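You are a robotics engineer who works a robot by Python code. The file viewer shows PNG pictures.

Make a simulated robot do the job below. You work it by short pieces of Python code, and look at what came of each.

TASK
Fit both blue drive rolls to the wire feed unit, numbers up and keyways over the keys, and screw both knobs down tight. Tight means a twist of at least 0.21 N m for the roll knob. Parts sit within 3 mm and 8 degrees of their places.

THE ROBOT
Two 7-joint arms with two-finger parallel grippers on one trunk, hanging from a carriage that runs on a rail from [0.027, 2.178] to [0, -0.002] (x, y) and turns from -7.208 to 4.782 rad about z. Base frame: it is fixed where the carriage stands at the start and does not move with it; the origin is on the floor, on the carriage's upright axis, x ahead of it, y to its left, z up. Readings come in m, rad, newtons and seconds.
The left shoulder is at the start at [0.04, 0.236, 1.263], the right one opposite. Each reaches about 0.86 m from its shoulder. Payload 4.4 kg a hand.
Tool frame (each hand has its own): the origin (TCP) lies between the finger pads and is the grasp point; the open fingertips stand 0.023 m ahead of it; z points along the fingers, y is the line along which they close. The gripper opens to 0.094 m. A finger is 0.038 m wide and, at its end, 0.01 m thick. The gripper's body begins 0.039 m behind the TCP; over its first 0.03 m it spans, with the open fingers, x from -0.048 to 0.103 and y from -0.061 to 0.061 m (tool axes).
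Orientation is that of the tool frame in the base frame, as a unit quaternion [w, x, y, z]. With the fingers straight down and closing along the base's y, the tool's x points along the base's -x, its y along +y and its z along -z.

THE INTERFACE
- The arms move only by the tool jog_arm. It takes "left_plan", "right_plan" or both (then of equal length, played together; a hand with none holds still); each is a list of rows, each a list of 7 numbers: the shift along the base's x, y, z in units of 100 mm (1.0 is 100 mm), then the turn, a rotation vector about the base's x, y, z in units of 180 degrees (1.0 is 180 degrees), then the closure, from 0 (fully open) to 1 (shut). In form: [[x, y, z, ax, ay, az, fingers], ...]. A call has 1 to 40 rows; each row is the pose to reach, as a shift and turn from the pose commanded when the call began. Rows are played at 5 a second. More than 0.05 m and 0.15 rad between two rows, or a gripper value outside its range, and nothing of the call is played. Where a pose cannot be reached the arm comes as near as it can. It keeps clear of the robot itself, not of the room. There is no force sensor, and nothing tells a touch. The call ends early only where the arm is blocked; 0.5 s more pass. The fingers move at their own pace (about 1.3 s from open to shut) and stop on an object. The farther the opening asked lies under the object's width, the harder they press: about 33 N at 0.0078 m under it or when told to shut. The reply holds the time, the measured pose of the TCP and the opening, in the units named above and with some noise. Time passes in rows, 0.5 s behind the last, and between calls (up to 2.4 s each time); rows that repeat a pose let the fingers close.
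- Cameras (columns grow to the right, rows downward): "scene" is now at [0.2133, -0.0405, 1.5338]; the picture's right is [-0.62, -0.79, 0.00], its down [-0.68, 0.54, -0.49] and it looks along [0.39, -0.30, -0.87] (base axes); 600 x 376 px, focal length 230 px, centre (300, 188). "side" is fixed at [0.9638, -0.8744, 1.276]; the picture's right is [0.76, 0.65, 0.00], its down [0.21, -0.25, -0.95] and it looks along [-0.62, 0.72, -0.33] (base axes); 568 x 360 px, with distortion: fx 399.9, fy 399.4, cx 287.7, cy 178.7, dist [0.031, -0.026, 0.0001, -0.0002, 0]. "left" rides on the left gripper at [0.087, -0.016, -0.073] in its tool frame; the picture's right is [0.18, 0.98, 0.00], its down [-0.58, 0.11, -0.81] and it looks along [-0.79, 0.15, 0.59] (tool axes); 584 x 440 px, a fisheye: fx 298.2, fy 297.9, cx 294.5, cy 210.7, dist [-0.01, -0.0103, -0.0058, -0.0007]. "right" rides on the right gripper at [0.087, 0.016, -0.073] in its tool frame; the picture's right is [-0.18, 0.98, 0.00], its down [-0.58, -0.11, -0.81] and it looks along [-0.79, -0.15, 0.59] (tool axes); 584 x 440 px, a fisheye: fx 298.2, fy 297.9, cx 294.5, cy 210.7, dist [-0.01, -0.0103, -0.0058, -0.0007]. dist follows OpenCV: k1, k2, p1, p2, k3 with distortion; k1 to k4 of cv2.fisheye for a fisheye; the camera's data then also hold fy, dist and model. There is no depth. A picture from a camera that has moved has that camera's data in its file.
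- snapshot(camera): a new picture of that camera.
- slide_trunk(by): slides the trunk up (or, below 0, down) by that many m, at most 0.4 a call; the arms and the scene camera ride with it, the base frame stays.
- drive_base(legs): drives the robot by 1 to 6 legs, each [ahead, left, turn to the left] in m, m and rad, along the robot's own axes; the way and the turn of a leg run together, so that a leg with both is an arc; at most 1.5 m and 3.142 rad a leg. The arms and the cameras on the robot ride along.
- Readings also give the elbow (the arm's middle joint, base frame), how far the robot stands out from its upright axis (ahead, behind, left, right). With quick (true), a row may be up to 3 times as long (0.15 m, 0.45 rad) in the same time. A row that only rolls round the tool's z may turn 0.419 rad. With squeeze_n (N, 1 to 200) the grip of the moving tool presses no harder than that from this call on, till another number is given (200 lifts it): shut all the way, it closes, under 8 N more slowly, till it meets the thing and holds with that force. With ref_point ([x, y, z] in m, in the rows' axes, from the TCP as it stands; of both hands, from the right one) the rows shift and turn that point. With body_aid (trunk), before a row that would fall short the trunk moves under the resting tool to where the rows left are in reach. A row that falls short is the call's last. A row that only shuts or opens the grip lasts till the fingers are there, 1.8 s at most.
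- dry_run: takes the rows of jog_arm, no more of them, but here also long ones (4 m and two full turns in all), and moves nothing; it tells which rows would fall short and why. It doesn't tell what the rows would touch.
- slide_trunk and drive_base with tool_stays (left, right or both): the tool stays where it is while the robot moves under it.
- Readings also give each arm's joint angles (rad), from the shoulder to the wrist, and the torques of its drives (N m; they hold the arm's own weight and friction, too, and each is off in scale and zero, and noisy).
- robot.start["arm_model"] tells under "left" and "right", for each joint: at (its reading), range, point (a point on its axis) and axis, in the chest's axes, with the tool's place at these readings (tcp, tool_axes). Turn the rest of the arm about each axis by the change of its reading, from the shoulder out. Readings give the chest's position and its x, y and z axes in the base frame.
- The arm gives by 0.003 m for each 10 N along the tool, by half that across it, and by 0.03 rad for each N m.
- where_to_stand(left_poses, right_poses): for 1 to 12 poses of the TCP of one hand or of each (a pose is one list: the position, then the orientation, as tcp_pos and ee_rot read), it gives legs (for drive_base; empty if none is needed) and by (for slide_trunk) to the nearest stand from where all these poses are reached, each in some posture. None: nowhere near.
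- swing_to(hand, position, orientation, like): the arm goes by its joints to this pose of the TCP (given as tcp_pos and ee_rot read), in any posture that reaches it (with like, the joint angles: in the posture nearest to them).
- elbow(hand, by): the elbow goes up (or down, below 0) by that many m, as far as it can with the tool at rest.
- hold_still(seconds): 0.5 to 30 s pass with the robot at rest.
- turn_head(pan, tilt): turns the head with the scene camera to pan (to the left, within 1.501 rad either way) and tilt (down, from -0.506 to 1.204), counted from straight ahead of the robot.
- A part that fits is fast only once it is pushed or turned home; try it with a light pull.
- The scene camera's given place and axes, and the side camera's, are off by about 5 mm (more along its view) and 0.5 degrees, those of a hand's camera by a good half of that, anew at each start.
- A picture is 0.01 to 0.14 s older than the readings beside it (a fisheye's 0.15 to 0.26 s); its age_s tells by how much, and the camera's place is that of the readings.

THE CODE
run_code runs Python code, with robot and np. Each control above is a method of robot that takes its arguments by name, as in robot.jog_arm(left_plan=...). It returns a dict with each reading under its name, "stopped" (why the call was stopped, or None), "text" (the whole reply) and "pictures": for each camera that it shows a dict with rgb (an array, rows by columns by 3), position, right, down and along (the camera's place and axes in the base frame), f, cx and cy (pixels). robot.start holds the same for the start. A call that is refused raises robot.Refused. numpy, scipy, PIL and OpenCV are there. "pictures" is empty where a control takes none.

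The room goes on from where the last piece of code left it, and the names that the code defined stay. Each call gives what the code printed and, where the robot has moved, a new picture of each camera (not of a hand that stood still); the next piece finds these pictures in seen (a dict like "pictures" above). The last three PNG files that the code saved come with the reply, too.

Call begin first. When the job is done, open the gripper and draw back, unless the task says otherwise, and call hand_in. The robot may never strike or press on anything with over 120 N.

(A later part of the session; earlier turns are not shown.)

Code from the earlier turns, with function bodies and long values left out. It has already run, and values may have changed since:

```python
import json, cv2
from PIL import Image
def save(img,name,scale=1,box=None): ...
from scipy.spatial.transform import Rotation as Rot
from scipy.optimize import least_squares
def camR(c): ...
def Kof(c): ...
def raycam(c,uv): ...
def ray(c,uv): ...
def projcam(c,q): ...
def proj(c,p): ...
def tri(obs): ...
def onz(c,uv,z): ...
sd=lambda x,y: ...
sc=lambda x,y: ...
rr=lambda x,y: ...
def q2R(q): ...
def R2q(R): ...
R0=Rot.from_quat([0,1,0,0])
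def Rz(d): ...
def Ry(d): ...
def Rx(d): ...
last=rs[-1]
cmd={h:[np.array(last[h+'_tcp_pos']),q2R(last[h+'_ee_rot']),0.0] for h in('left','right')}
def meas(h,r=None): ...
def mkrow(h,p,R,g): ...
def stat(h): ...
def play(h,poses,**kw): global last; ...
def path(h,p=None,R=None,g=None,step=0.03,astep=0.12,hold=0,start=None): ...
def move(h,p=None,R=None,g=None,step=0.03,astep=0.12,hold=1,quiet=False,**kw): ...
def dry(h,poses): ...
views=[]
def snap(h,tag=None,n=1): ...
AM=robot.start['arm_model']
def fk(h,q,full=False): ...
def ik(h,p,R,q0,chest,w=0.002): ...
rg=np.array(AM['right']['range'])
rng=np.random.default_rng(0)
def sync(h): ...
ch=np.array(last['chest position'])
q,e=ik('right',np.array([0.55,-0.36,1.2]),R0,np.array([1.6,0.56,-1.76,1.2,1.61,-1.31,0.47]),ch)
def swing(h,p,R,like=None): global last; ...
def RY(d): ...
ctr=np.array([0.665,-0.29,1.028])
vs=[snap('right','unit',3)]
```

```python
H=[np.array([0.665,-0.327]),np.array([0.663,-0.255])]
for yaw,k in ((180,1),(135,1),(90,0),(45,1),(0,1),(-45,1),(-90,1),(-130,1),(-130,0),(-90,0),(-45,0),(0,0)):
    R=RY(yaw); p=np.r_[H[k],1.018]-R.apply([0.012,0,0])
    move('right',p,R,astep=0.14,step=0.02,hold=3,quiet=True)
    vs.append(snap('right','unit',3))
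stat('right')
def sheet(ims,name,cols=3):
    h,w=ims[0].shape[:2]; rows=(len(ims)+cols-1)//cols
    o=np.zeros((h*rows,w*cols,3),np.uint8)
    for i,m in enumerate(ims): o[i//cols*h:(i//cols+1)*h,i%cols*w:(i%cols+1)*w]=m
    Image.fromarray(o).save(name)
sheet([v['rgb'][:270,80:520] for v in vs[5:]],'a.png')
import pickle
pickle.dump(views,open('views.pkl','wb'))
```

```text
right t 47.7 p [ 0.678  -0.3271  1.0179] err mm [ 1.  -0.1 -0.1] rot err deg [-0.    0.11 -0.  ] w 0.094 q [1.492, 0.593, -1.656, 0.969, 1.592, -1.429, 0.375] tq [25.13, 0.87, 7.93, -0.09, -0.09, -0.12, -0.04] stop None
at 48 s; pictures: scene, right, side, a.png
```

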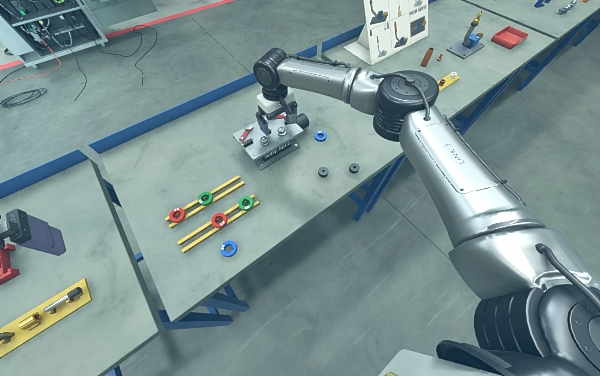

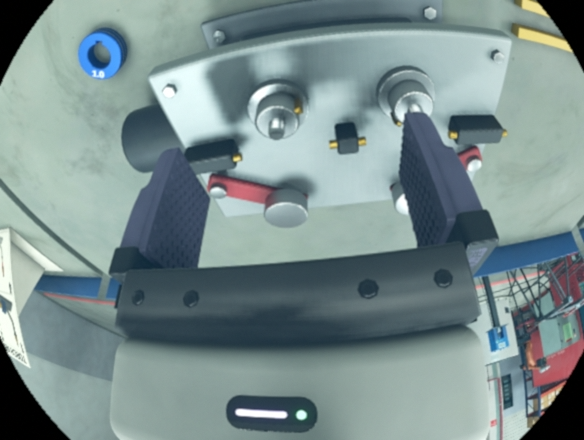

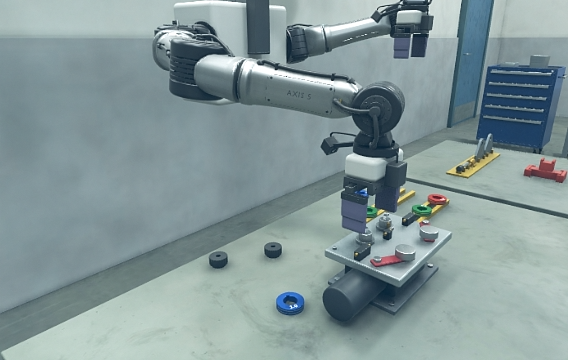

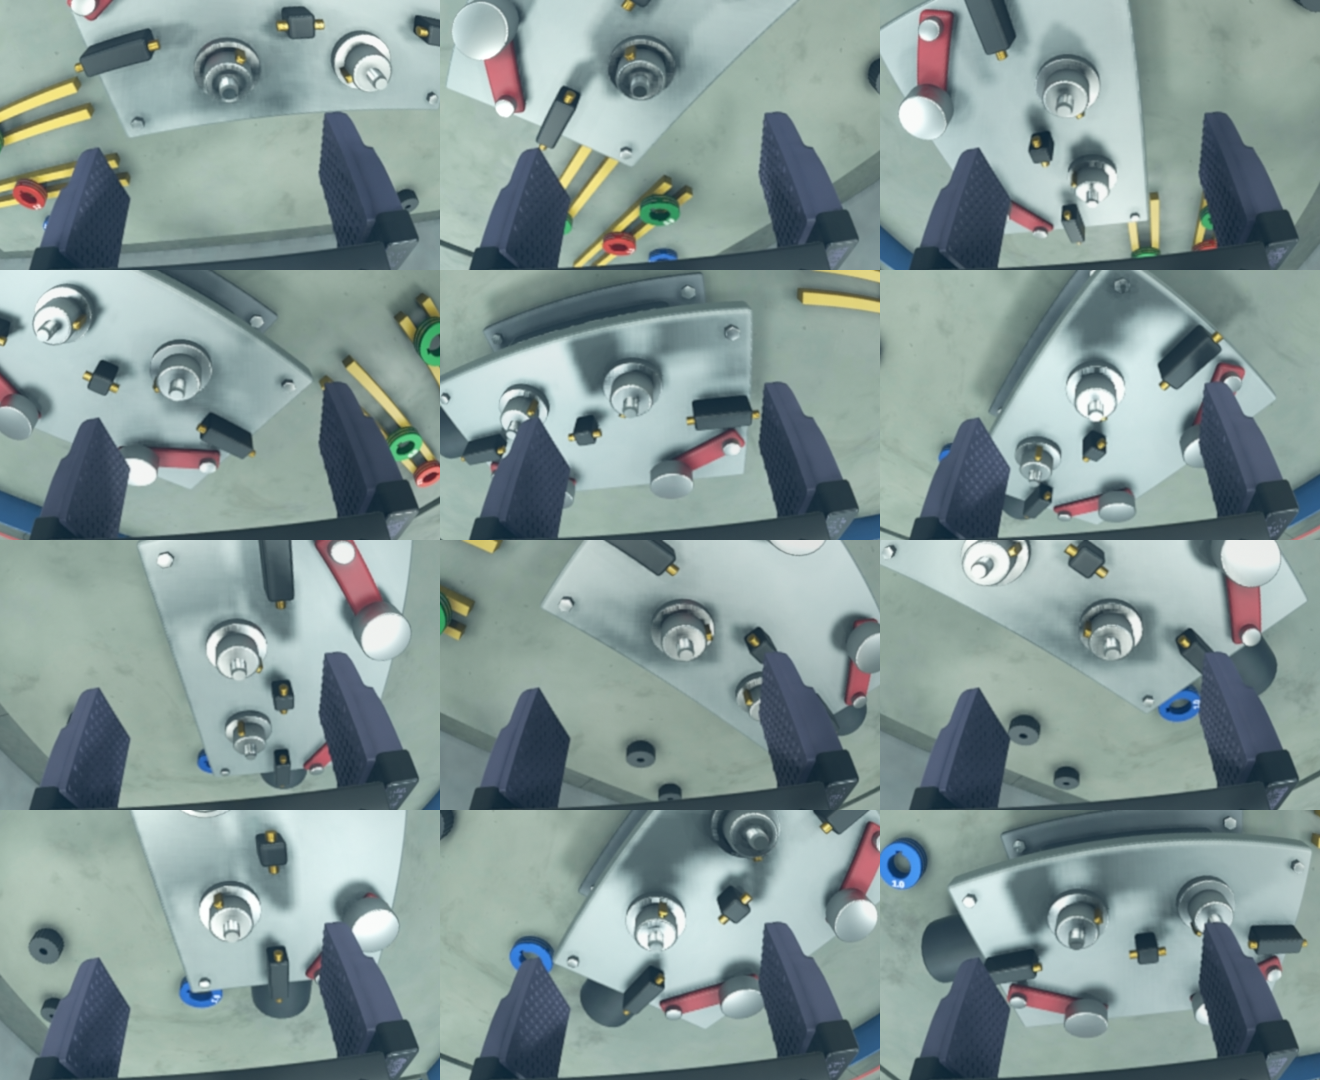

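```python
cr=lambda x,y:(100+(x+.5)/3-.5,20+(y+.5)/3-.5)
obs={'s0':{0:(360,400),2:(463,88),4:(845,234)},'s1':{0:(737,345),2:(557,428),4:(428,291)},
'b0':{0:(110,291),4:(1066,264)},'b1':{0:(1000,150),2:(698,502),4:(236,365)},
'k0':{0:(417,338),2:(516,122),4:(765,228)},'k1':{0:(693,357),2:(500,368),4:(456,200)},
'c0':{0:(58,258),4:(1094,289)},'c1':{0:(1047,93),2:(738,514)},'pv1':{2:(397,555),4:(68,78)}}
CAL={'right':np.zeros(6),'left':np.zeros(6)}
def cc(c,d=None):
    d=CAL.get(c.get('h'),np.zeros(6)) if d is None else d
    o=dict(c); R=camR(c); U,_,Vt=np.linalg.svd(R); R=U@Vt
    o['position']=c['position']+R@d[:3]; R2=R@Rot.from_rotvec(d[3:6]).as_matrix()
    o['right'],o['down'],o['along']=R2.T; return o
names=list(obs)
X0=np.array([tri([(vs[i],cr(*uv)) for i,uv in obs[n].items()])[0] for n in names])
def f(x):
    X=x[6:].reshape(-1,3); cs={i:cc(vs[i],x[:6]) for i in (0,2,4)}
    return np.r_[np.concatenate([proj(cs[i],X[j])[0]-cr(*uv) for j,n in enumerate(names) for i,uv in obs[n].items()]),x[:3]/0.003*.5,x[3:6]/0.005*.5]
s_=least_squares(f,np.r_[np.zeros(6),X0.ravel()],x_scale=1e-3)
print(s_.x[:6],np.std(s_.fun)); X=s_.x[6:].reshape(-1,3)
for n,a,b in zip(names,X0,X): print(n,a,b)
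CAL['right']=s_.x[:6].copy()
def rect(c,cx,cy,z,half=0.025,res=1e-4,cal=True):
    n=int(2*half/res); g=(np.arange(n)-n/2+.5)*res
    # image: right=+x, up=+y
    XX,YY=np.meshgrid(cx+g,cy-g)
    uv=proj(cc(c) if cal else c,np.c_[XX.ravel(),YY.ravel(),np.full(n*n,z)]).astype(np.float32).reshape(n,n,2)
    im=c.get('img',c['rgb']).astype(np.float32)
    return np.clip(cv2.remap(im,uv[...,0],uv[...,1],cv2.INTER_CUBIC),0,255).astype(np.uint8)
```

```text
[ 0.0001 -0.0024 -0.0026 -0.0055 -0.0001  0.0004] 0.40674629340254576
s0 [ 0.6749 -0.3336  0.9846] [ 0.6751 -0.335   0.981 ]
s1 [ 0.6752 -0.2665  0.9849] [ 0.6754 -0.2657  0.9814]
b0 [ 0.6504 -0.3855  0.9629] [ 0.6499 -0.3883  0.9589]
b1 [ 0.6526 -0.2133  0.9625] [ 0.6521 -0.211   0.9587]
k0 [ 0.6708 -0.3223  0.9746] [ 0.6709 -0.3233  0.9708]
k1 [ 0.6852 -0.2736  0.9745] [ 0.6857 -0.2731  0.9707]
c0 [ 0.6406 -0.396   0.959 ] [ 0.6398 -0.3991  0.9549]
c1 [ 0.643  -0.2028  0.958 ] [ 0.6421 -0.2004  0.9544]
pv1 [ 0.7272 -0.2148  0.9687] [ 0.729  -0.2127  0.9652]
at 48 s; pictures: none, as the robot has not moved
```

```python
def grid(im,res=1e-4,stepmm=5):
    im=im.copy(); n=im.shape[0]; c=n//2; s=int(round(stepmm*1e-3/res))
    for k in range(-n//s,n//s+1):
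        for j in range(-n//s,n//s+1):
            cv2.circle(im,(c+k*s,c+j*s),1 if (k or j) else 2,(255,0,0),-1)
    return im
sheet([grid(rect(vs[i],0.6751,-0.335,0.9715,0.022)) for i in (2,4,7,13,14,16)],'a.png')
sheet([grid(rect(vs[i],0.6754,-0.2657,0.9715,0.022)) for i in (5,6,8,9,11,12)],'b.png')
```

```text
at 48 s; pictures: a.png, b.png
```

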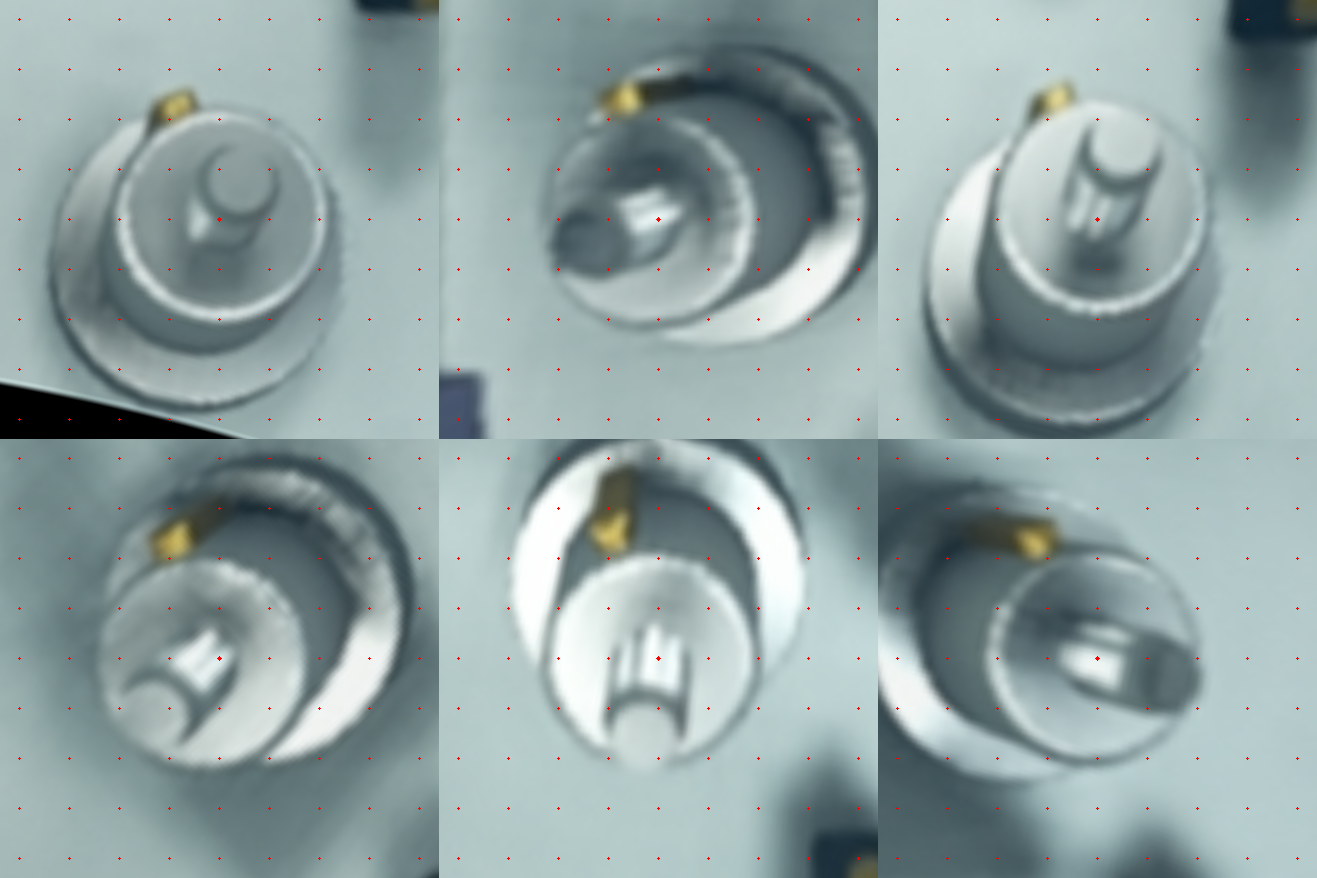

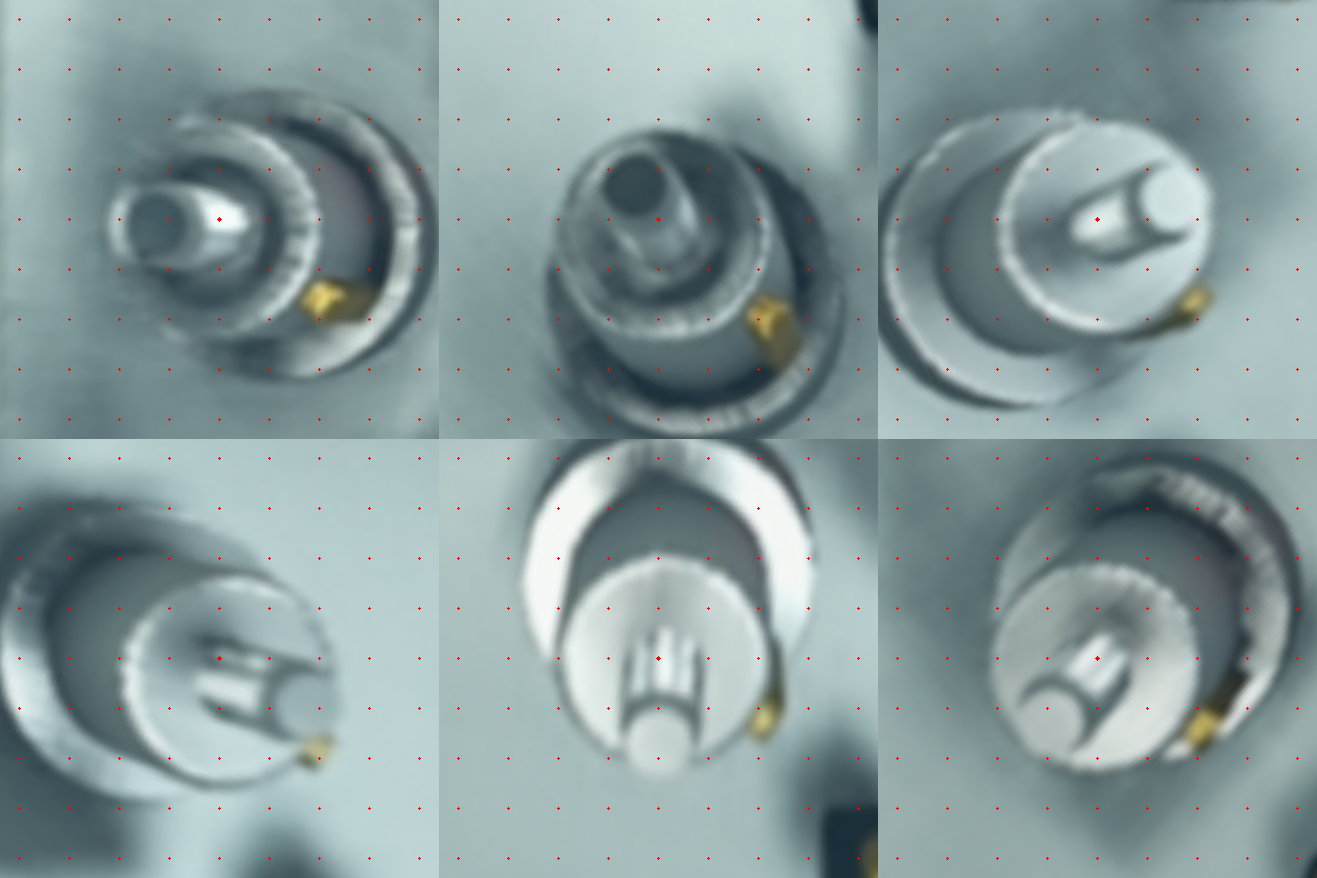

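```python
sheet([grid(rect(vs[i],0.69,-0.30,0.9547,0.11,res=1/3000),1/3000,10) for i in (0,4,9,11)],'a.png',2)
print(tri([(cc(vs[0]),cr(434,598)),(cc(vs[7]),(923-880+80,116))]))
print(tri([(cc(vs[0]),cr(787,565)),(cc(vs[11]),(385+80,635-540)),(cc(vs[6]),(480-440+80,30))]))
print(tri([(cc(vs[0]),cr(565,420)),(cc(vs[2]),cr(388,262)),(cc(vs[4]),cr(612,102))]))
```

```text
(array([ 0.7518, -0.3459,  0.9723]), [array([-0., -0.]), array([-0.,  0.])])
(array([ 0.7538, -0.2564,  0.9711]), [array([-0.5, -1.6]), array([1.2, 1.3]), array([-1.2,  1.4])])
(array([ 0.6987, -0.3011,  0.9701]), [array([-0.8,  0.3]), array([1. , 0.3]), array([-0.5, -0.8])])
at 48 s; pictures: a.png
```

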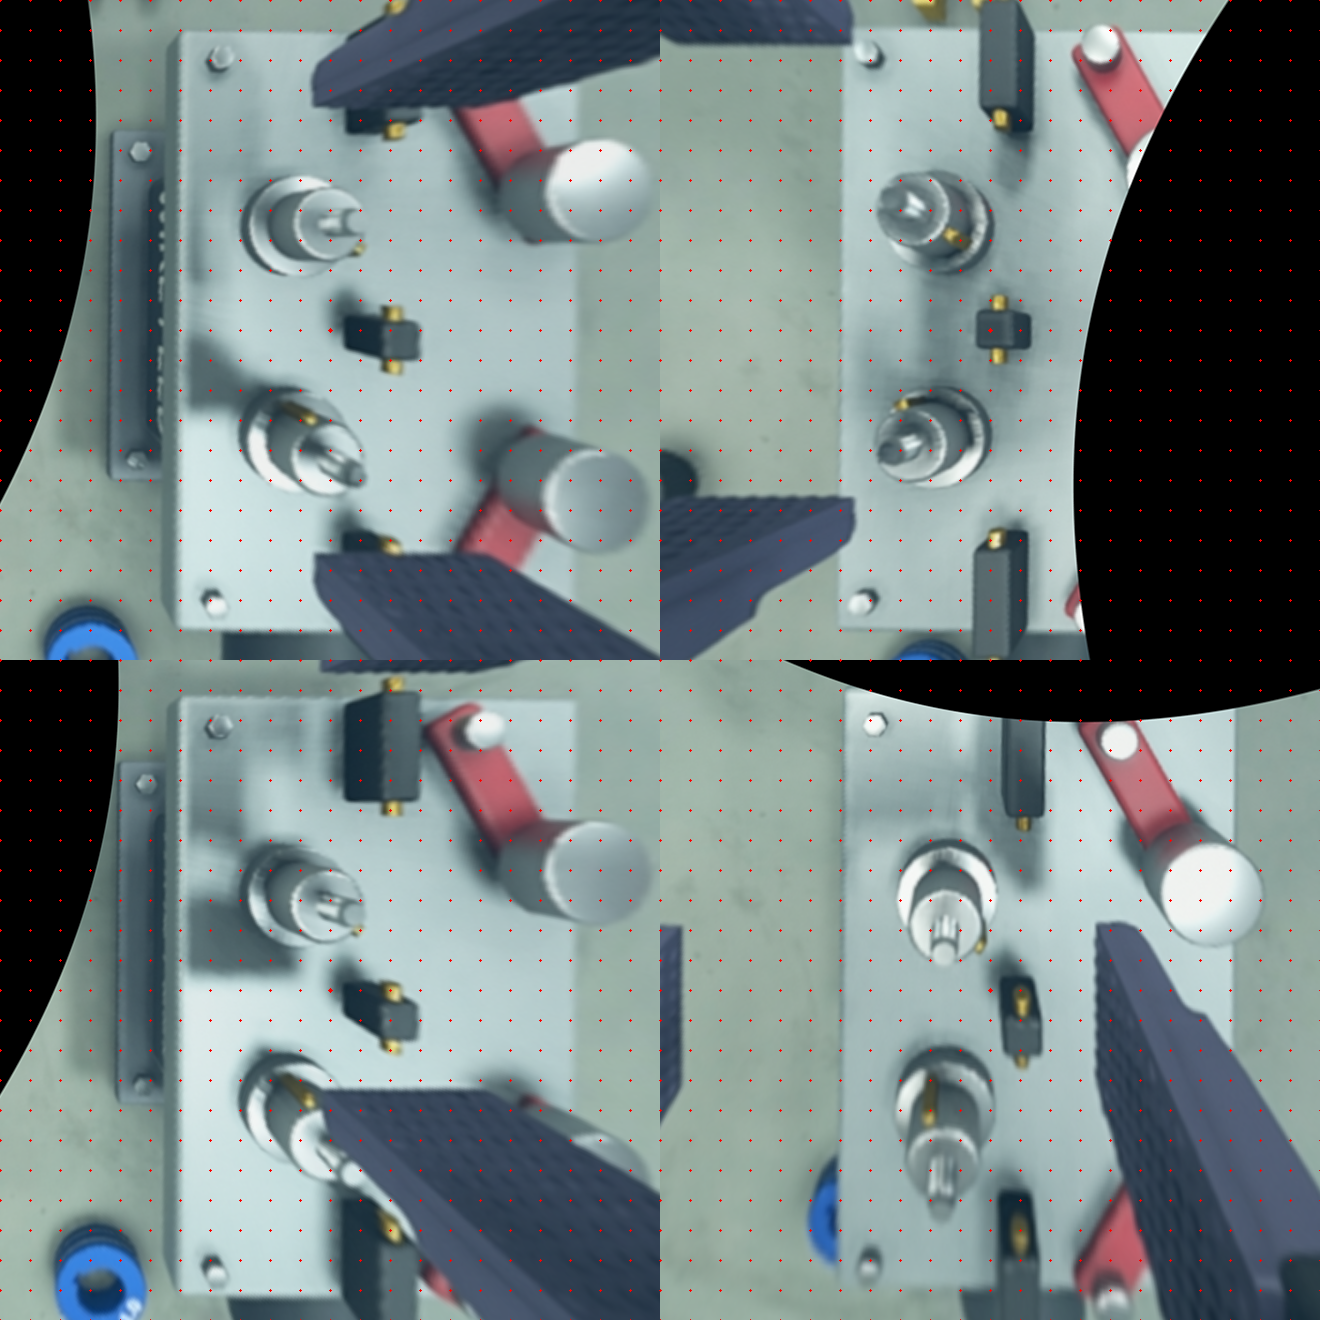

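```python
from scipy.ndimage import map_coordinates, gaussian_filter
M=dict(ux=0.6752,uy=-0.3003,psi=-0.005,hs=0.035,zp=0.9547,px0=-0.035,px1=0.096,py=0.1,zf=0.9590,rf=0.015,zh=0.9715,rh=0.0108,zs=0.9812,rs=0.004,prx=0.0775,pry=0.0447,zr=0.9718,rr=0.015,gx0=0.0185,gx1=0.029,gm=0.006,go0=0.066,go1=0.095,zg=0.9702)
def U2W(m,P):
    c,s=np.cos(m['psi']),np.sin(m['psi']); P=np.atleast_2d(P)
    return np.c_[m['ux']+c*P[:,0]-s*P[:,1],m['uy']+s*P[:,0]+c*P[:,1],P[:,2]]
def W2U(m,P):
    c,s=np.cos(m['psi']),np.sin(m['psi']); P=np.atleast_2d(P); x=P[:,0]-m['ux']; y=P[:,1]-m['uy']
    return np.c_[c*x+s*y,-s*x+c*y,P[:,2]]
def circ(x,y,z,r,n):
    a=np.arange(n)*2*np.pi/n
    return np.c_[x+r*np.cos(a),y+r*np.sin(a),np.full(n,z)],np.c_[-np.sin(a),np.cos(a),np.zeros(n)]
def rectl(x0,x1,y0,y1,z,nx,ny):
    cs=[(x0,y0),(x1,y0),(x1,y1),(x0,y1)];Ps=[];Ts=[]
    for i in range(4):
        a=np.array(cs[i]);b=np.array(cs[(i+1)%4]);n=nx if i%2==0 else ny
        t=((np.arange(n)+1)/(n+1))[:,None]; d=(b-a)/np.linalg.norm(b-a)
        Ps.append(np.c_[a+(b-a)*t,np.full(n,z)]);Ts.append(np.tile([d[0],d[1],0],(n,1)))
    return np.vstack(Ps),np.vstack(Ts)
def curves(m):
    o=[('plate',rectl(m['px0'],m['px1'],-m['py'],m['py'],m['zp'],30,45))]
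    for k,s in enumerate((-1,1)):
        o+=[('fl%d'%k,circ(0,s*m['hs'],m['zf'],m['rf'],36)),('hub%d'%k,circ(0,s*m['hs'],m['zh'],m['rh'],36)),('stud%d'%k,circ(0,s*m['hs'],m['zs'],m['rs'],12)),
            ('pr%d'%k,circ(m['prx'],s*m['pry'],m['zr'],m['rr'],36)),
            ('g%d'%k,rectl(m['gx0'],m['gx1'],*sorted((s*m['go0'],s*m['go1'])),m['zg'],3,10))]
    o+=[('gm',rectl(m['gx0'],m['gx1'],-m['gm'],m['gm'],m['zg'],3,4))]
    return np.vstack([x[1][0] for x in o]),np.vstack([x[1][1] for x in o]),np.concatenate([[x[0]]*len(x[1][0]) for x in o])
def occl(m,P,cam,extra=()):
    d=cam-P; d/=np.linalg.norm(d,axis=1,keepdims=True)
    t=np.arange(0.0015,0.05,0.0007)
    Q=P[:,None]+d[:,None]*t[None,:,None]; x,y,z=Q[...,0],Q[...,1],Q[...,2]; ay=np.abs(y); e=0.0012
    hi=z>P[:,2:3]+0.0003
    rh=np.hypot(x,ay-m['hs'])
    o=((rh<m['rh']+e)&(z<m['zh']))|((rh<m['rs']+e)&(z<m['zs']))|((np.hypot(x-m['prx'],ay-m['pry'])<m['rr']+e)&(z<m['zr']))
    o|=(x>m['gx0']-e)&(x<m['gx1']+e)&((ay<m['gm']+e)|((ay>m['go0']-e)&(ay<m['go1']+e)))&(z<m['zg'])
    o|=(np.abs(x-0.024)<0.003)&((ay<0.012)|((ay>0.06)&(ay<0.101)))&(z<0.968)&(P[:,2:3]<0.96)
    o|=(x>0.045)&(x<0.075)&(ay>0.06)&(ay<0.098)&(z<0.966)
    for (ex,ey,er,z0,z1) in extra: o|=(np.hypot(x-ex,y-ey)<er+e)&(z<z1)&(z>z0)
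    return (o&hi).any(1)
def gripmask(c):
    im=cv2.GaussianBlur(c['img'].astype(np.float32),(0,0),1.0)
    r,g,b=im[...,0],im[...,1],im[...,2]
    m=((b-g>8)&(r>g-22)&(b<160)&(np.abs(r-g)<22)).astype(np.uint8)
    m=cv2.morphologyEx(m,cv2.MORPH_OPEN,np.ones((5,5),np.uint8))
    m=cv2.morphologyEx(m,cv2.MORPH_CLOSE,np.ones((15,15),np.uint8))
    return m
GM=np.zeros((440,584),np.uint8)
cv2.fillPoly(GM,[np.array([(158,150),(180,142),(215,195),(205,262),(412,240),(396,170),(400,108),(428,106),(460,145),(500,215),(500,440),(100,440),(105,245),(135,185)])],1)
yy,xx=np.mgrid[:440,:584]; FOV=(np.hypot(xx-294.5,yy-210.7)>305)|(xx<5)|(xx>578)|(yy<5)
def findedge(img,uv,n,rad,sign=None,thr=4):
    s=np.arange(-rad-1,rad+1.01,0.25); tg=np.c_[-n[:,1],n[:,0]]
    prof=0
    for k in (-1,0,1):
        Q=uv[:,None]+n[:,None]*s[None,:,None]+tg[:,None]*k
        if img.ndim==2: prof=prof+map_coordinates(img,[Q[...,1],Q[...,0]],order=3,mode='nearest',prefilter=False)[...,None]/3
        else: prof=prof+np.stack([map_coordinates(img[...,j],[Q[...,1],Q[...,0]],order=3,mode='nearest',prefilter=False) for j in range(3)],-1)/3
    dp=(prof[:,4:]-prof[:,:-4]); ss=s[2:-2]
    g=np.sqrt((dp**2).mean(-1)) if sign is None else (dp[...,0]*np.reshape(sign,(-1,1)))
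    i=np.argmax(g[:,1:-1],1)+1; ar=np.arange(len(i)); a,b,c_=g[ar,i-1],g[ar,i],g[ar,i+1]
    ok=(b>=a)&(b>=c_)&(b>thr)
    off=ss[i]+0.25*0.5*(a-c_)/np.minimum(a-2*b+c_,-1e-6)
    return uv+n*np.where(ok,off,0)[:,None],ok,b
def posed(c,x):  # small world-frame correction of a camera pose
    o=dict(c); o['position']=c['position']+x[:3]; R2=Rot.from_rotvec(x[3:6]).as_matrix()@camR(c)
    o['right'],o['down'],o['along']=R2.T; return o
def measure_unit(m,c,rad,mask,extra=(),skip=()):
    P,T,nm=curves(m); cam=W2U(m,c['position'])[0]
    uv=proj(c,U2W(m,P)); uv2=proj(c,U2W(m,P+T*1e-4)); t=uv2-uv; t/=np.linalg.norm(t,axis=1,keepdims=True); n=np.c_[t[:,1],-t[:,0]]
    iu=np.clip(np.round(uv).astype(int),0,[583,439])
    vis=~occl(m,P,cam,extra)&~FOV[iu[:,1],iu[:,0]]&(mask[iu[:,1],iu[:,0]]==0)&(uv[:,1]<435)
    outn=np.c_[T[:,1],-T[:,0]]; far=((cam[:2]-P[:,:2])*outn).sum(1)<0
    isg=np.char.startswith(nm,'g'); vis&=~isg|far
    for s_ in skip: vis&=nm!=s_
    idx=np.where(vis)[0]
    e,ok,st=findedge(c['img'],uv[idx],n[idx],rad)
    return idx[ok],e[ok],n[idx][ok],np.clip(st[ok]/15,0.3,1)
keys=list(M); UV=[views[0]]+vs
DX=np.zeros((len(UV),6))
for it,rad in enumerate((5,4,3,2,1.5,1.5)):
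    ms=[measure_unit(M,posed(cc(c),DX[i]),rad,GM) for i,c in enumerate(UV)]
    m0=np.array([M[k] for k in keys]); nk=len(keys)
    def f(x):
        m=dict(zip(keys,x[:nk])); W=U2W(m,curves(m)[0]); D=x[nk+6:].reshape(-1,6); out=[]
        for i,c in enumerate(UV):
            idx,e,n,w=ms[i]; r=((proj(posed(cc(c,x[nk:nk+6]),D[i]),W[idx])-e)*n).sum(1)*w
            out.append(r/np.sqrt(np.sqrt(1+(r/0.4)**2)))
        return np.r_[np.concatenate(out),(D/[.001,.001,.0007,.003,.003,.003]).ravel(),x[nk:nk+6]/[.003,.003,.003,.005,.005,.005],(x[:nk]-m0)/(0.0003 if it==0 else 0.003)]
    s_=least_squares(f,np.r_[m0,CAL['right'],DX.ravel()],x_scale=1e-3,max_nfev=6)
    M=dict(zip(keys,s_.x[:nk])); CAL['right']=s_.x[nk:nk+6]; DX=s_.x[nk+6:].reshape(-1,6)
    print(it,len(s_.fun),np.std(s_.fun),CAL['right'])
print({k:round(v*1e3,2) for k,v in M.items()})
print(np.c_[DX[:,:3]*1e3,np.degrees(DX[:,3:])].round(2))
def overlay(c,P,box,scale=4,col=(255,0,0),im=None):
    if im is None: im=np.array(Image.fromarray(c['rgb']).crop(box).resize(((box[2]-box[0])*scale,(box[3]-box[1])*scale),Image.BICUBIC))
    for u,v in proj(c,P):
        x,y=(u-box[0]+.5)*scale-.5,(v-box[1]+.5)*scale-.5
        if abs(x)<5000 and abs(y)<5000: cv2.circle(im,(int(round(x)),int(round(y))),1,col,-1)
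    return im
sheet([overlay(posed(cc(UV[i]),DX[i]),U2W(M,curves(M)[0])[ms[i][0]],(130,0,470,240),2) for i in (1,5,8,10,12,17)],'a.png',2)
```

```text
0 4593 0.544281840510242 [-0.0006 -0.002  -0.0017 -0.0007  0.0073 -0.0003]
1 4632 0.44320884700293267 [-0.0004 -0.0021 -0.0012  0.0001  0.0051  0.001 ]
2 4658 0.3964938688466194 [-0.0003 -0.002  -0.0012  0.0002  0.004   0.002 ]
3 4638 0.3545611454162202 [-0.0002 -0.0019 -0.0012  0.0003  0.0034  0.0027]
4 4607 0.32585499105504995 [-0.0002 -0.0018 -0.0013  0.0004  0.0029  0.0031]
5 4605 0.323694244118313 [-0.0001 -0.0017 -0.0013  0.0004  0.0025  0.0034]
{'ux': np.float64(674.89), 'uy': np.float64(-300.67), 'psi': np.float64(-11.12), 'hs': np.float64(34.07), 'zp': np.float64(953.75), 'px0': np.float64(-34.96), 'px1': np.float64(96.05), 'py': np.float64(99.38), 'zf': np.float64(960.56), 'rf': np.float64(15.75), 'zh': np.float64(972.26), 'rh': np.float64(10.12), 'zs': np.float64(982.27), 'rs': np.float64(2.93), 'prx': np.float64(76.34), 'pry': np.float64(44.6), 'zr': np.float64(973.55), 'rr': np.float64(14.65), 'gx0': np.float64(17.35), 'gx1': np.float64(28.82), 'gm': np.float64(5.73), 'go0': np.float64(64.45), 'go1': np.float64(97.03), 'zg': np.float64(970.21)}
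[[ 0.4   0.61  0.09  0.07  0.01  0.07]
 [-0.07 -0.98 -0.34  0.05  0.01 -0.02]
 [-0.46 -0.33  0.49  0.09  0.04  0.04]
 [-0.05  0.07 -0.06 -0.03  0.09 -0.  ]
 [ 0.47 -0.88  0.2  -0.01 -0.01  0.05]
 [-0.74  0.02 -1.14 -0.04  0.02  0.11]
 [ 0.61  0.17  0.85  0.08 -0.   -0.06]
 [-0.55  1.01 -0.05  0.04  0.06 -0.08]
 [-0.06 -0.13 -0.39 -0.03  0.16 -0.08]
 [ 0.08 -0.17 -0.02  0.04  0.01 -0.09]
 [-0.28  0.51  0.    0.15 -0.05 -0.1 ]
 [ 0.06  0.55 -0.13 -0.05 -0.05  0.05]
 [-0.69 -0.69  0.76 -0.    0.07 -0.04]
 [ 0.06 -0.38  0.22  0.11  0.08 -0.08]
 [ 0.62  0.53 -0.08  0.04 -0.02 -0.04]
 [-0.16  0.23  0.66  0.02  0.11  0.18]
 [ 0.39  0.15 -1.27 -0.05  0.15  0.1 ]
 [ 0.38 -0.32  0.18 -0.07 -0.01 -0.02]]
at 48 s; pictures: a.png
```

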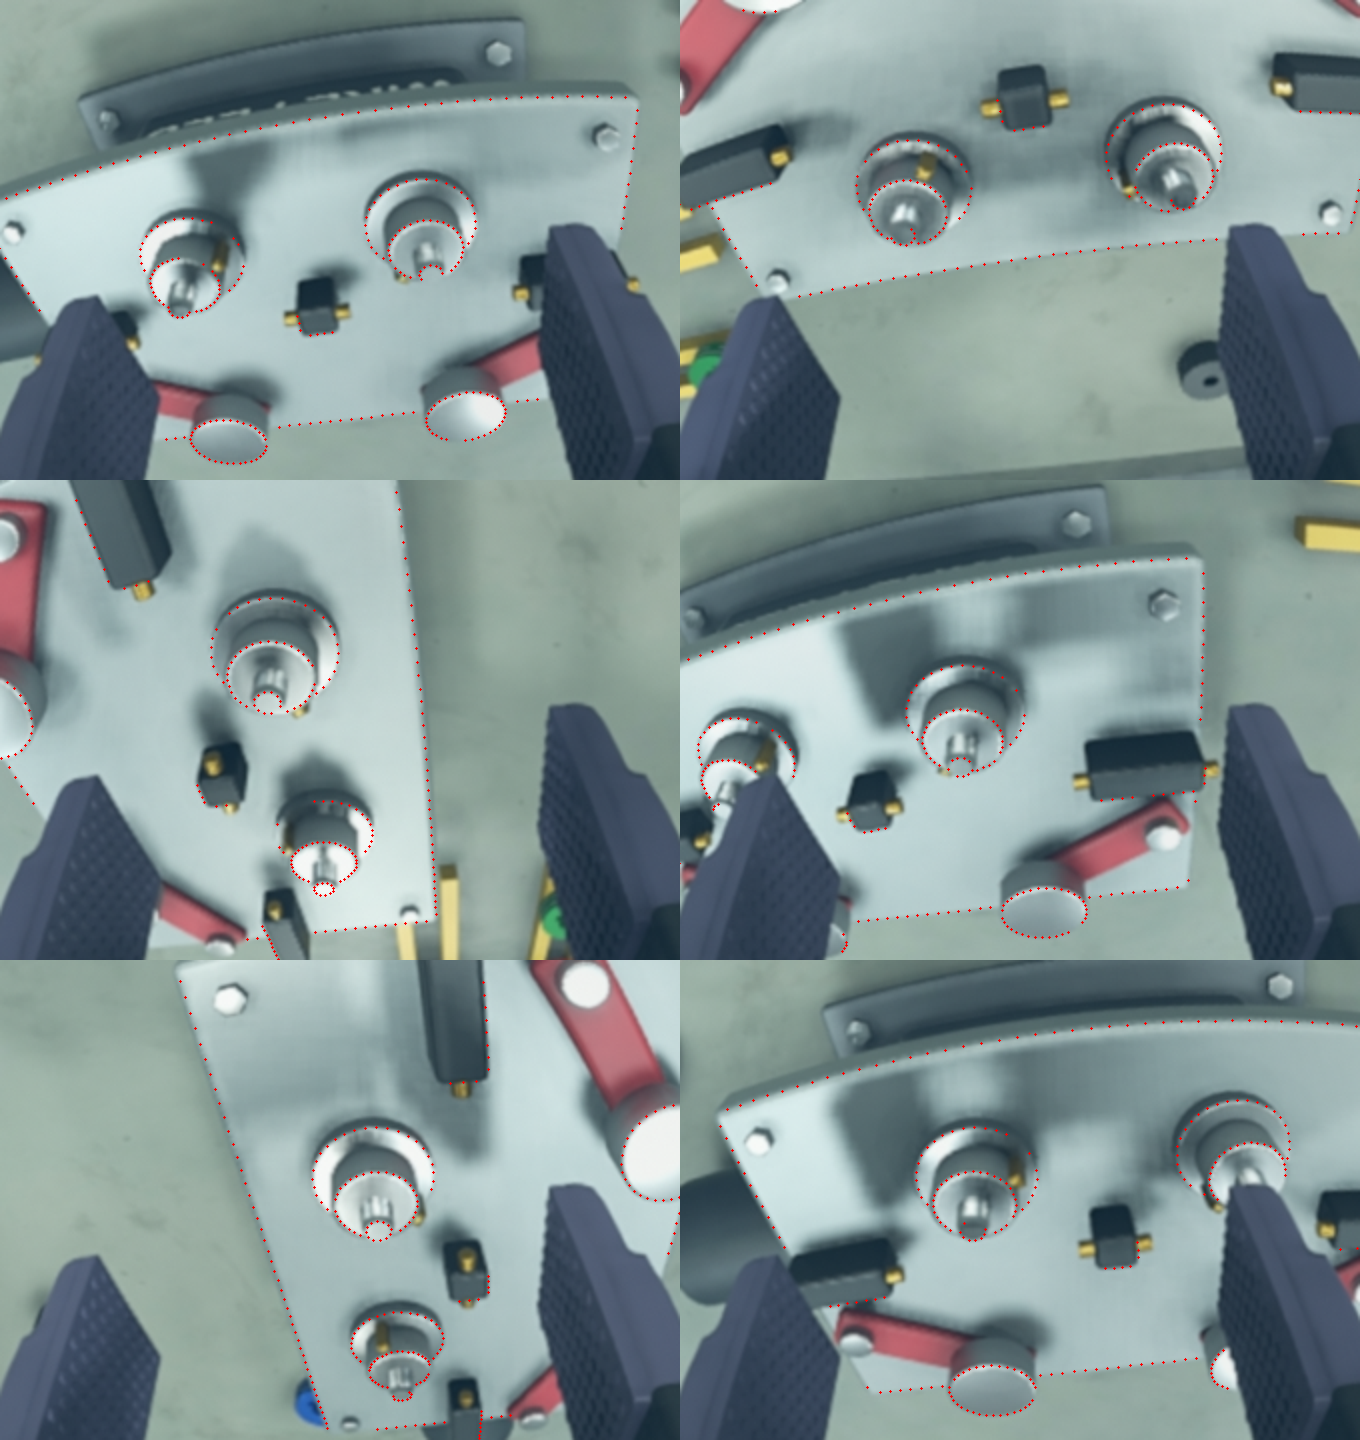

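```python
UC=[posed(cc(c),DX[i]) for i,c in enumerate(UV)]
HW=U2W(M,[[0,-M['hs'],0],[0,M['hs'],0]])[:,:2]; print(HW)
def rect2(c,*a,**k): return rect(c,*a,cal=False,**k)
for k in (0,1):
    for z in (0.9700,0.9710):
        acc=[]
        for c in UC[1:]:
            im=rect2(c,*HW[k],z,0.018).astype(float); acc.append(np.clip((im[...,0]-im[...,2])-10,0,60))
        a=np.mean(acc,0); th=a>0.7*a.max(); ys,xs=np.nonzero(th); w=a[th]
        x=((xs*w).sum()/w.sum()-179.5)*.1; y=-((ys*w).sum()/w.sum()-179.5)*.1
        print(k,z,a.max(),x,y,np.hypot(x,y),np.degrees(np.arctan2(y,x)))
sheet([grid(np.median([rect2(c,*HW[k],z,0.02) for c in UC[1:]],0).astype(np.uint8)) for k in (0,1) for z in (0.9605,0.9710,0.9823)],'a.png')
move('right',[0.64,-0.40,1.05],R0)
move('right',[0.625,-0.475,1.03],R0)
move('right',[0.63,-0.478,0.96],R0,step=0.02,hold=3)
ra=[snap('right','rollA',3)]
save(ra[0]['rgb'],'b.png',4,(150,0,450,220))
```

```text
[[ 0.6745 -0.3347]
 [ 0.6753 -0.2666]]
0 0.97 53.11764705882353 -4.010309984836113 11.341531344253553 12.029668299964136 109.4733451861206
0 0.971 56.470588235294116 -4.06984843961597 11.467122040072859 12.16793138554657 109.54051415376844
1 0.97 43.88235294117647 10.283032730966688 -6.908638873811737 12.388303081329378 -33.895115674530565
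1 0.971 47.705882352941174 9.919406438470425 -7.02881191453869 12.157253843756392 -35.32108064256749
right t 48.8 p [ 0.6364 -0.4003  1.0512] err mm [-3.6 -0.3  1.2] rot err deg [0.   0.11 0.  ] w 0.094 q [1.529, 0.808, -1.625, 1.157, 1.58, -1.482, 0.351] tq [22.8, 0.13, 8.72, -0.54, -0.04, -0.21, -0.09] stop None
right t 49.9 p [ 0.6235 -0.4745  1.0287] err mm [-1.5  0.5 -1.3] rot err deg [0.   0.11 0.  ] w 0.094 q [1.525, 0.885, -1.674, 1.068, 1.614, -1.436, 0.182] tq [22.07, 0.16, 8.05, -0.27, -0.18, -0.18, -0.03] stop None
right t 51.3 p [ 0.6304 -0.4768  0.9589] err mm [ 0.4  1.2 -1.1] rot err deg [0.   0.11 0.  ] w 0.094 q [1.4, 0.826, -1.658, 0.958, 1.599, -1.332, 0.134] tq [21.41, 2.57, 7.72, -0.43, -0.13, -0.04, -0.08] stop None
at 51 s; pictures: scene, right, side, a.png, b.png
```

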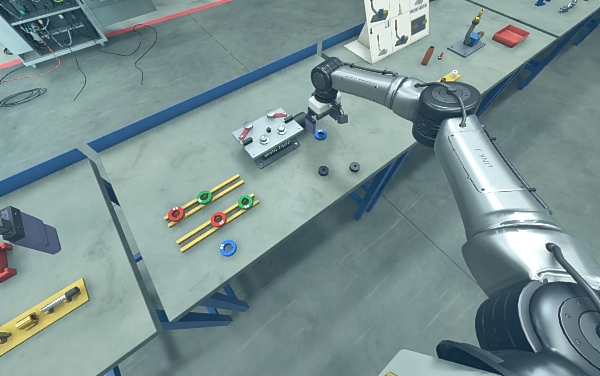

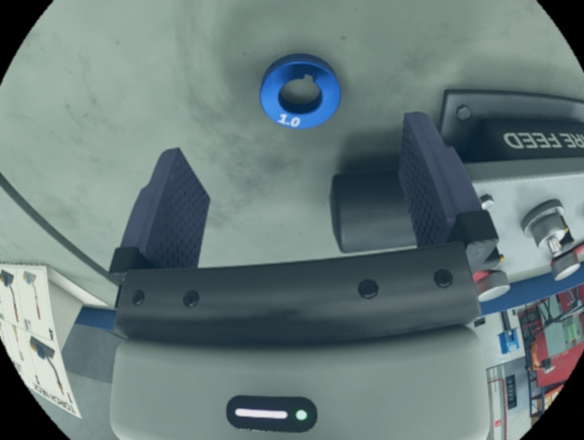

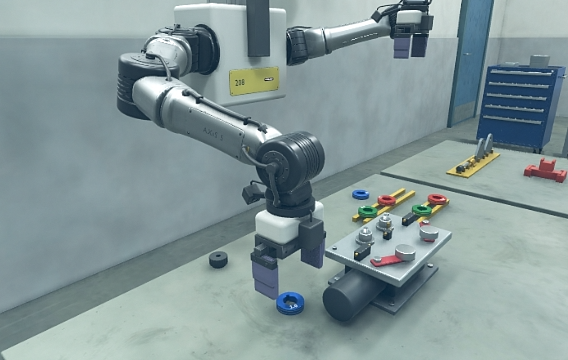

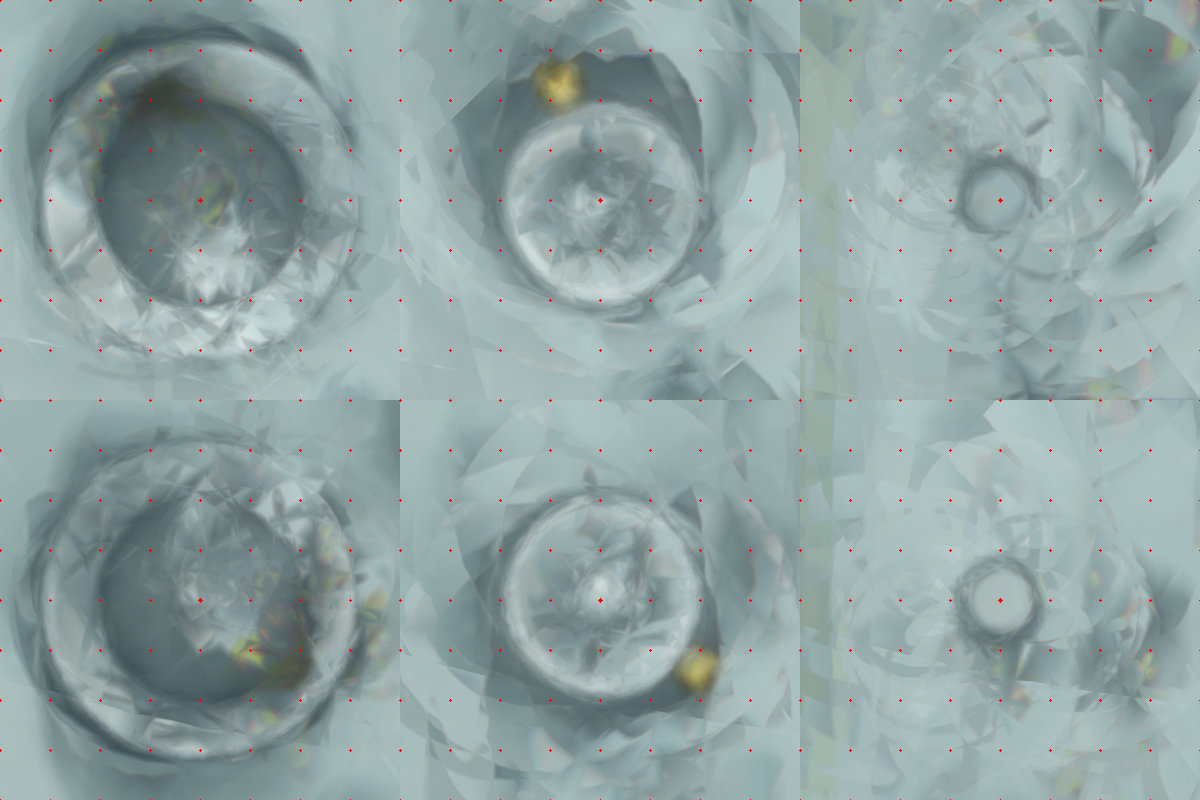

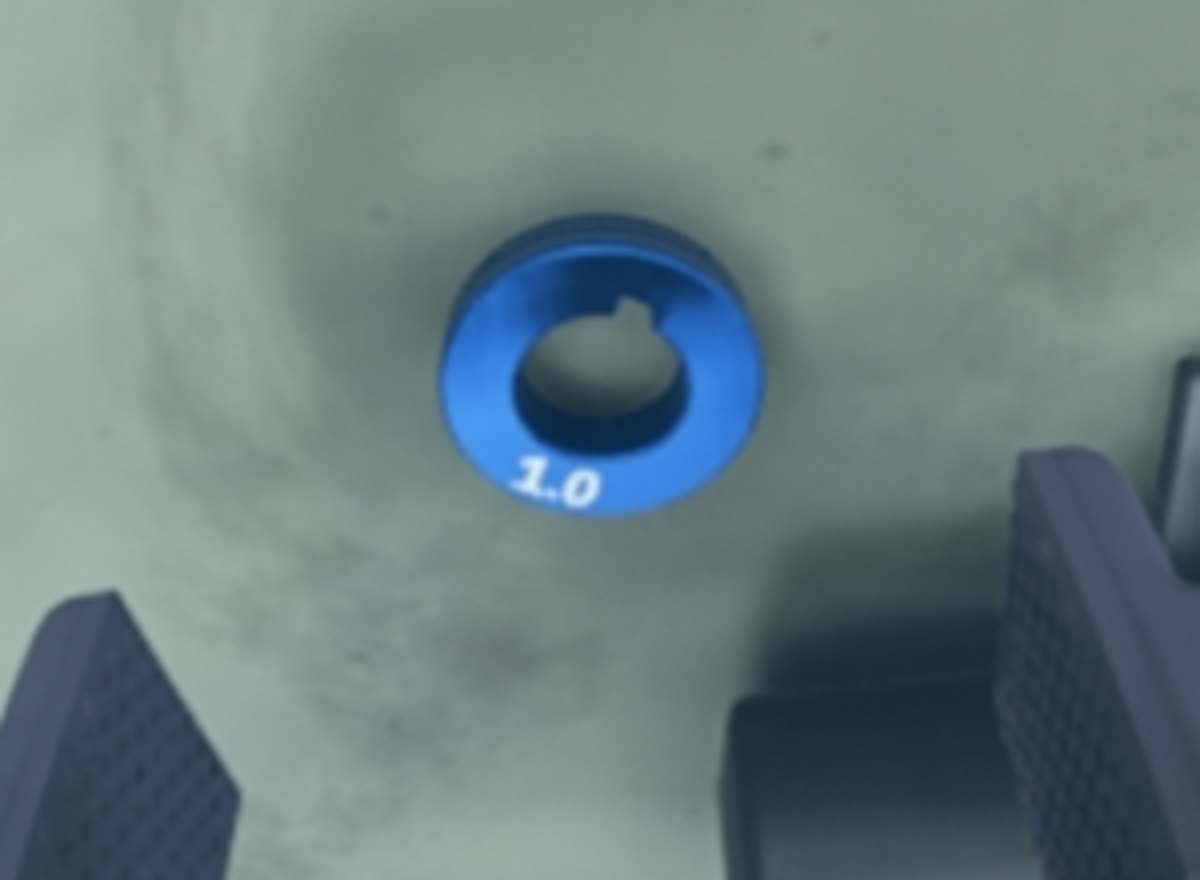

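```python
G=lambda w:1-w/0.094
move('right',g=G(0.062),hold=2)
for yaw,z in ((45,0.955),(90,0.955),(-25,0.955)):
    move('right',[0.63,-0.478,z],RY(yaw),astep=0.14,hold=3)
    ra.append(snap('right','rollA',3))
cra=[cc(c) for c in ra]
print(onz(cra[0],(150+602/4,385/4),0.892))
sheet([grid(rect(c,0.632,-0.476,0.892,0.03)) for c in ra],'a.png',2)
```

```text
right t 52.7 p [ 0.6304 -0.4768  0.9587] err mm [ 0.4  1.2 -1.3] rot err deg [0.   0.11 0.  ] w 0.0621 q [1.4, 0.826, -1.658, 0.958, 1.599, -1.332, 0.134] tq [22.14, 2.14, 7.66, -0.51, -0.09, -0.14, -0.07] stop None
right t 54.6 p [ 0.6295 -0.4789  0.954 ] err mm [-0.5 -0.9 -1. ] rot err deg [ 0.06  0.15 -0.23] w 0.0621 q [1.395, 0.82, -1.66, 0.939, 1.604, -1.328, -0.661] tq [21.8, 1.71, 7.52, -0.59, -0.09, -0.1, -0.04] stop None
right t 56.5 p [ 0.6298 -0.478   0.9551] err mm [-0.2  0.   0.1] rot err deg [-0.    0.16 -0.  ] w 0.0621 q [1.393, 0.824, -1.649, 0.948, 1.595, -1.333, -1.445] tq [21.87, 2.72, 7.56, -0.46, -0.12, -0.1, -0.04] stop None
right t 60.2 p [ 0.6299 -0.4785  0.9546] err mm [-0.1 -0.5 -0.4] rot err deg [ 0.    0.   -0.07] w 0.0621 q [1.4, 0.822, -1.67, 0.944, 1.609, -1.321, 0.56] tq [22.62, 2.54, 7.54, -0.35, -0.14, -0.16, -0.07] stop None
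[[ 0.6256 -0.4719  0.892 ]]
at 60 s; pictures: scene, right, side, a.png
```

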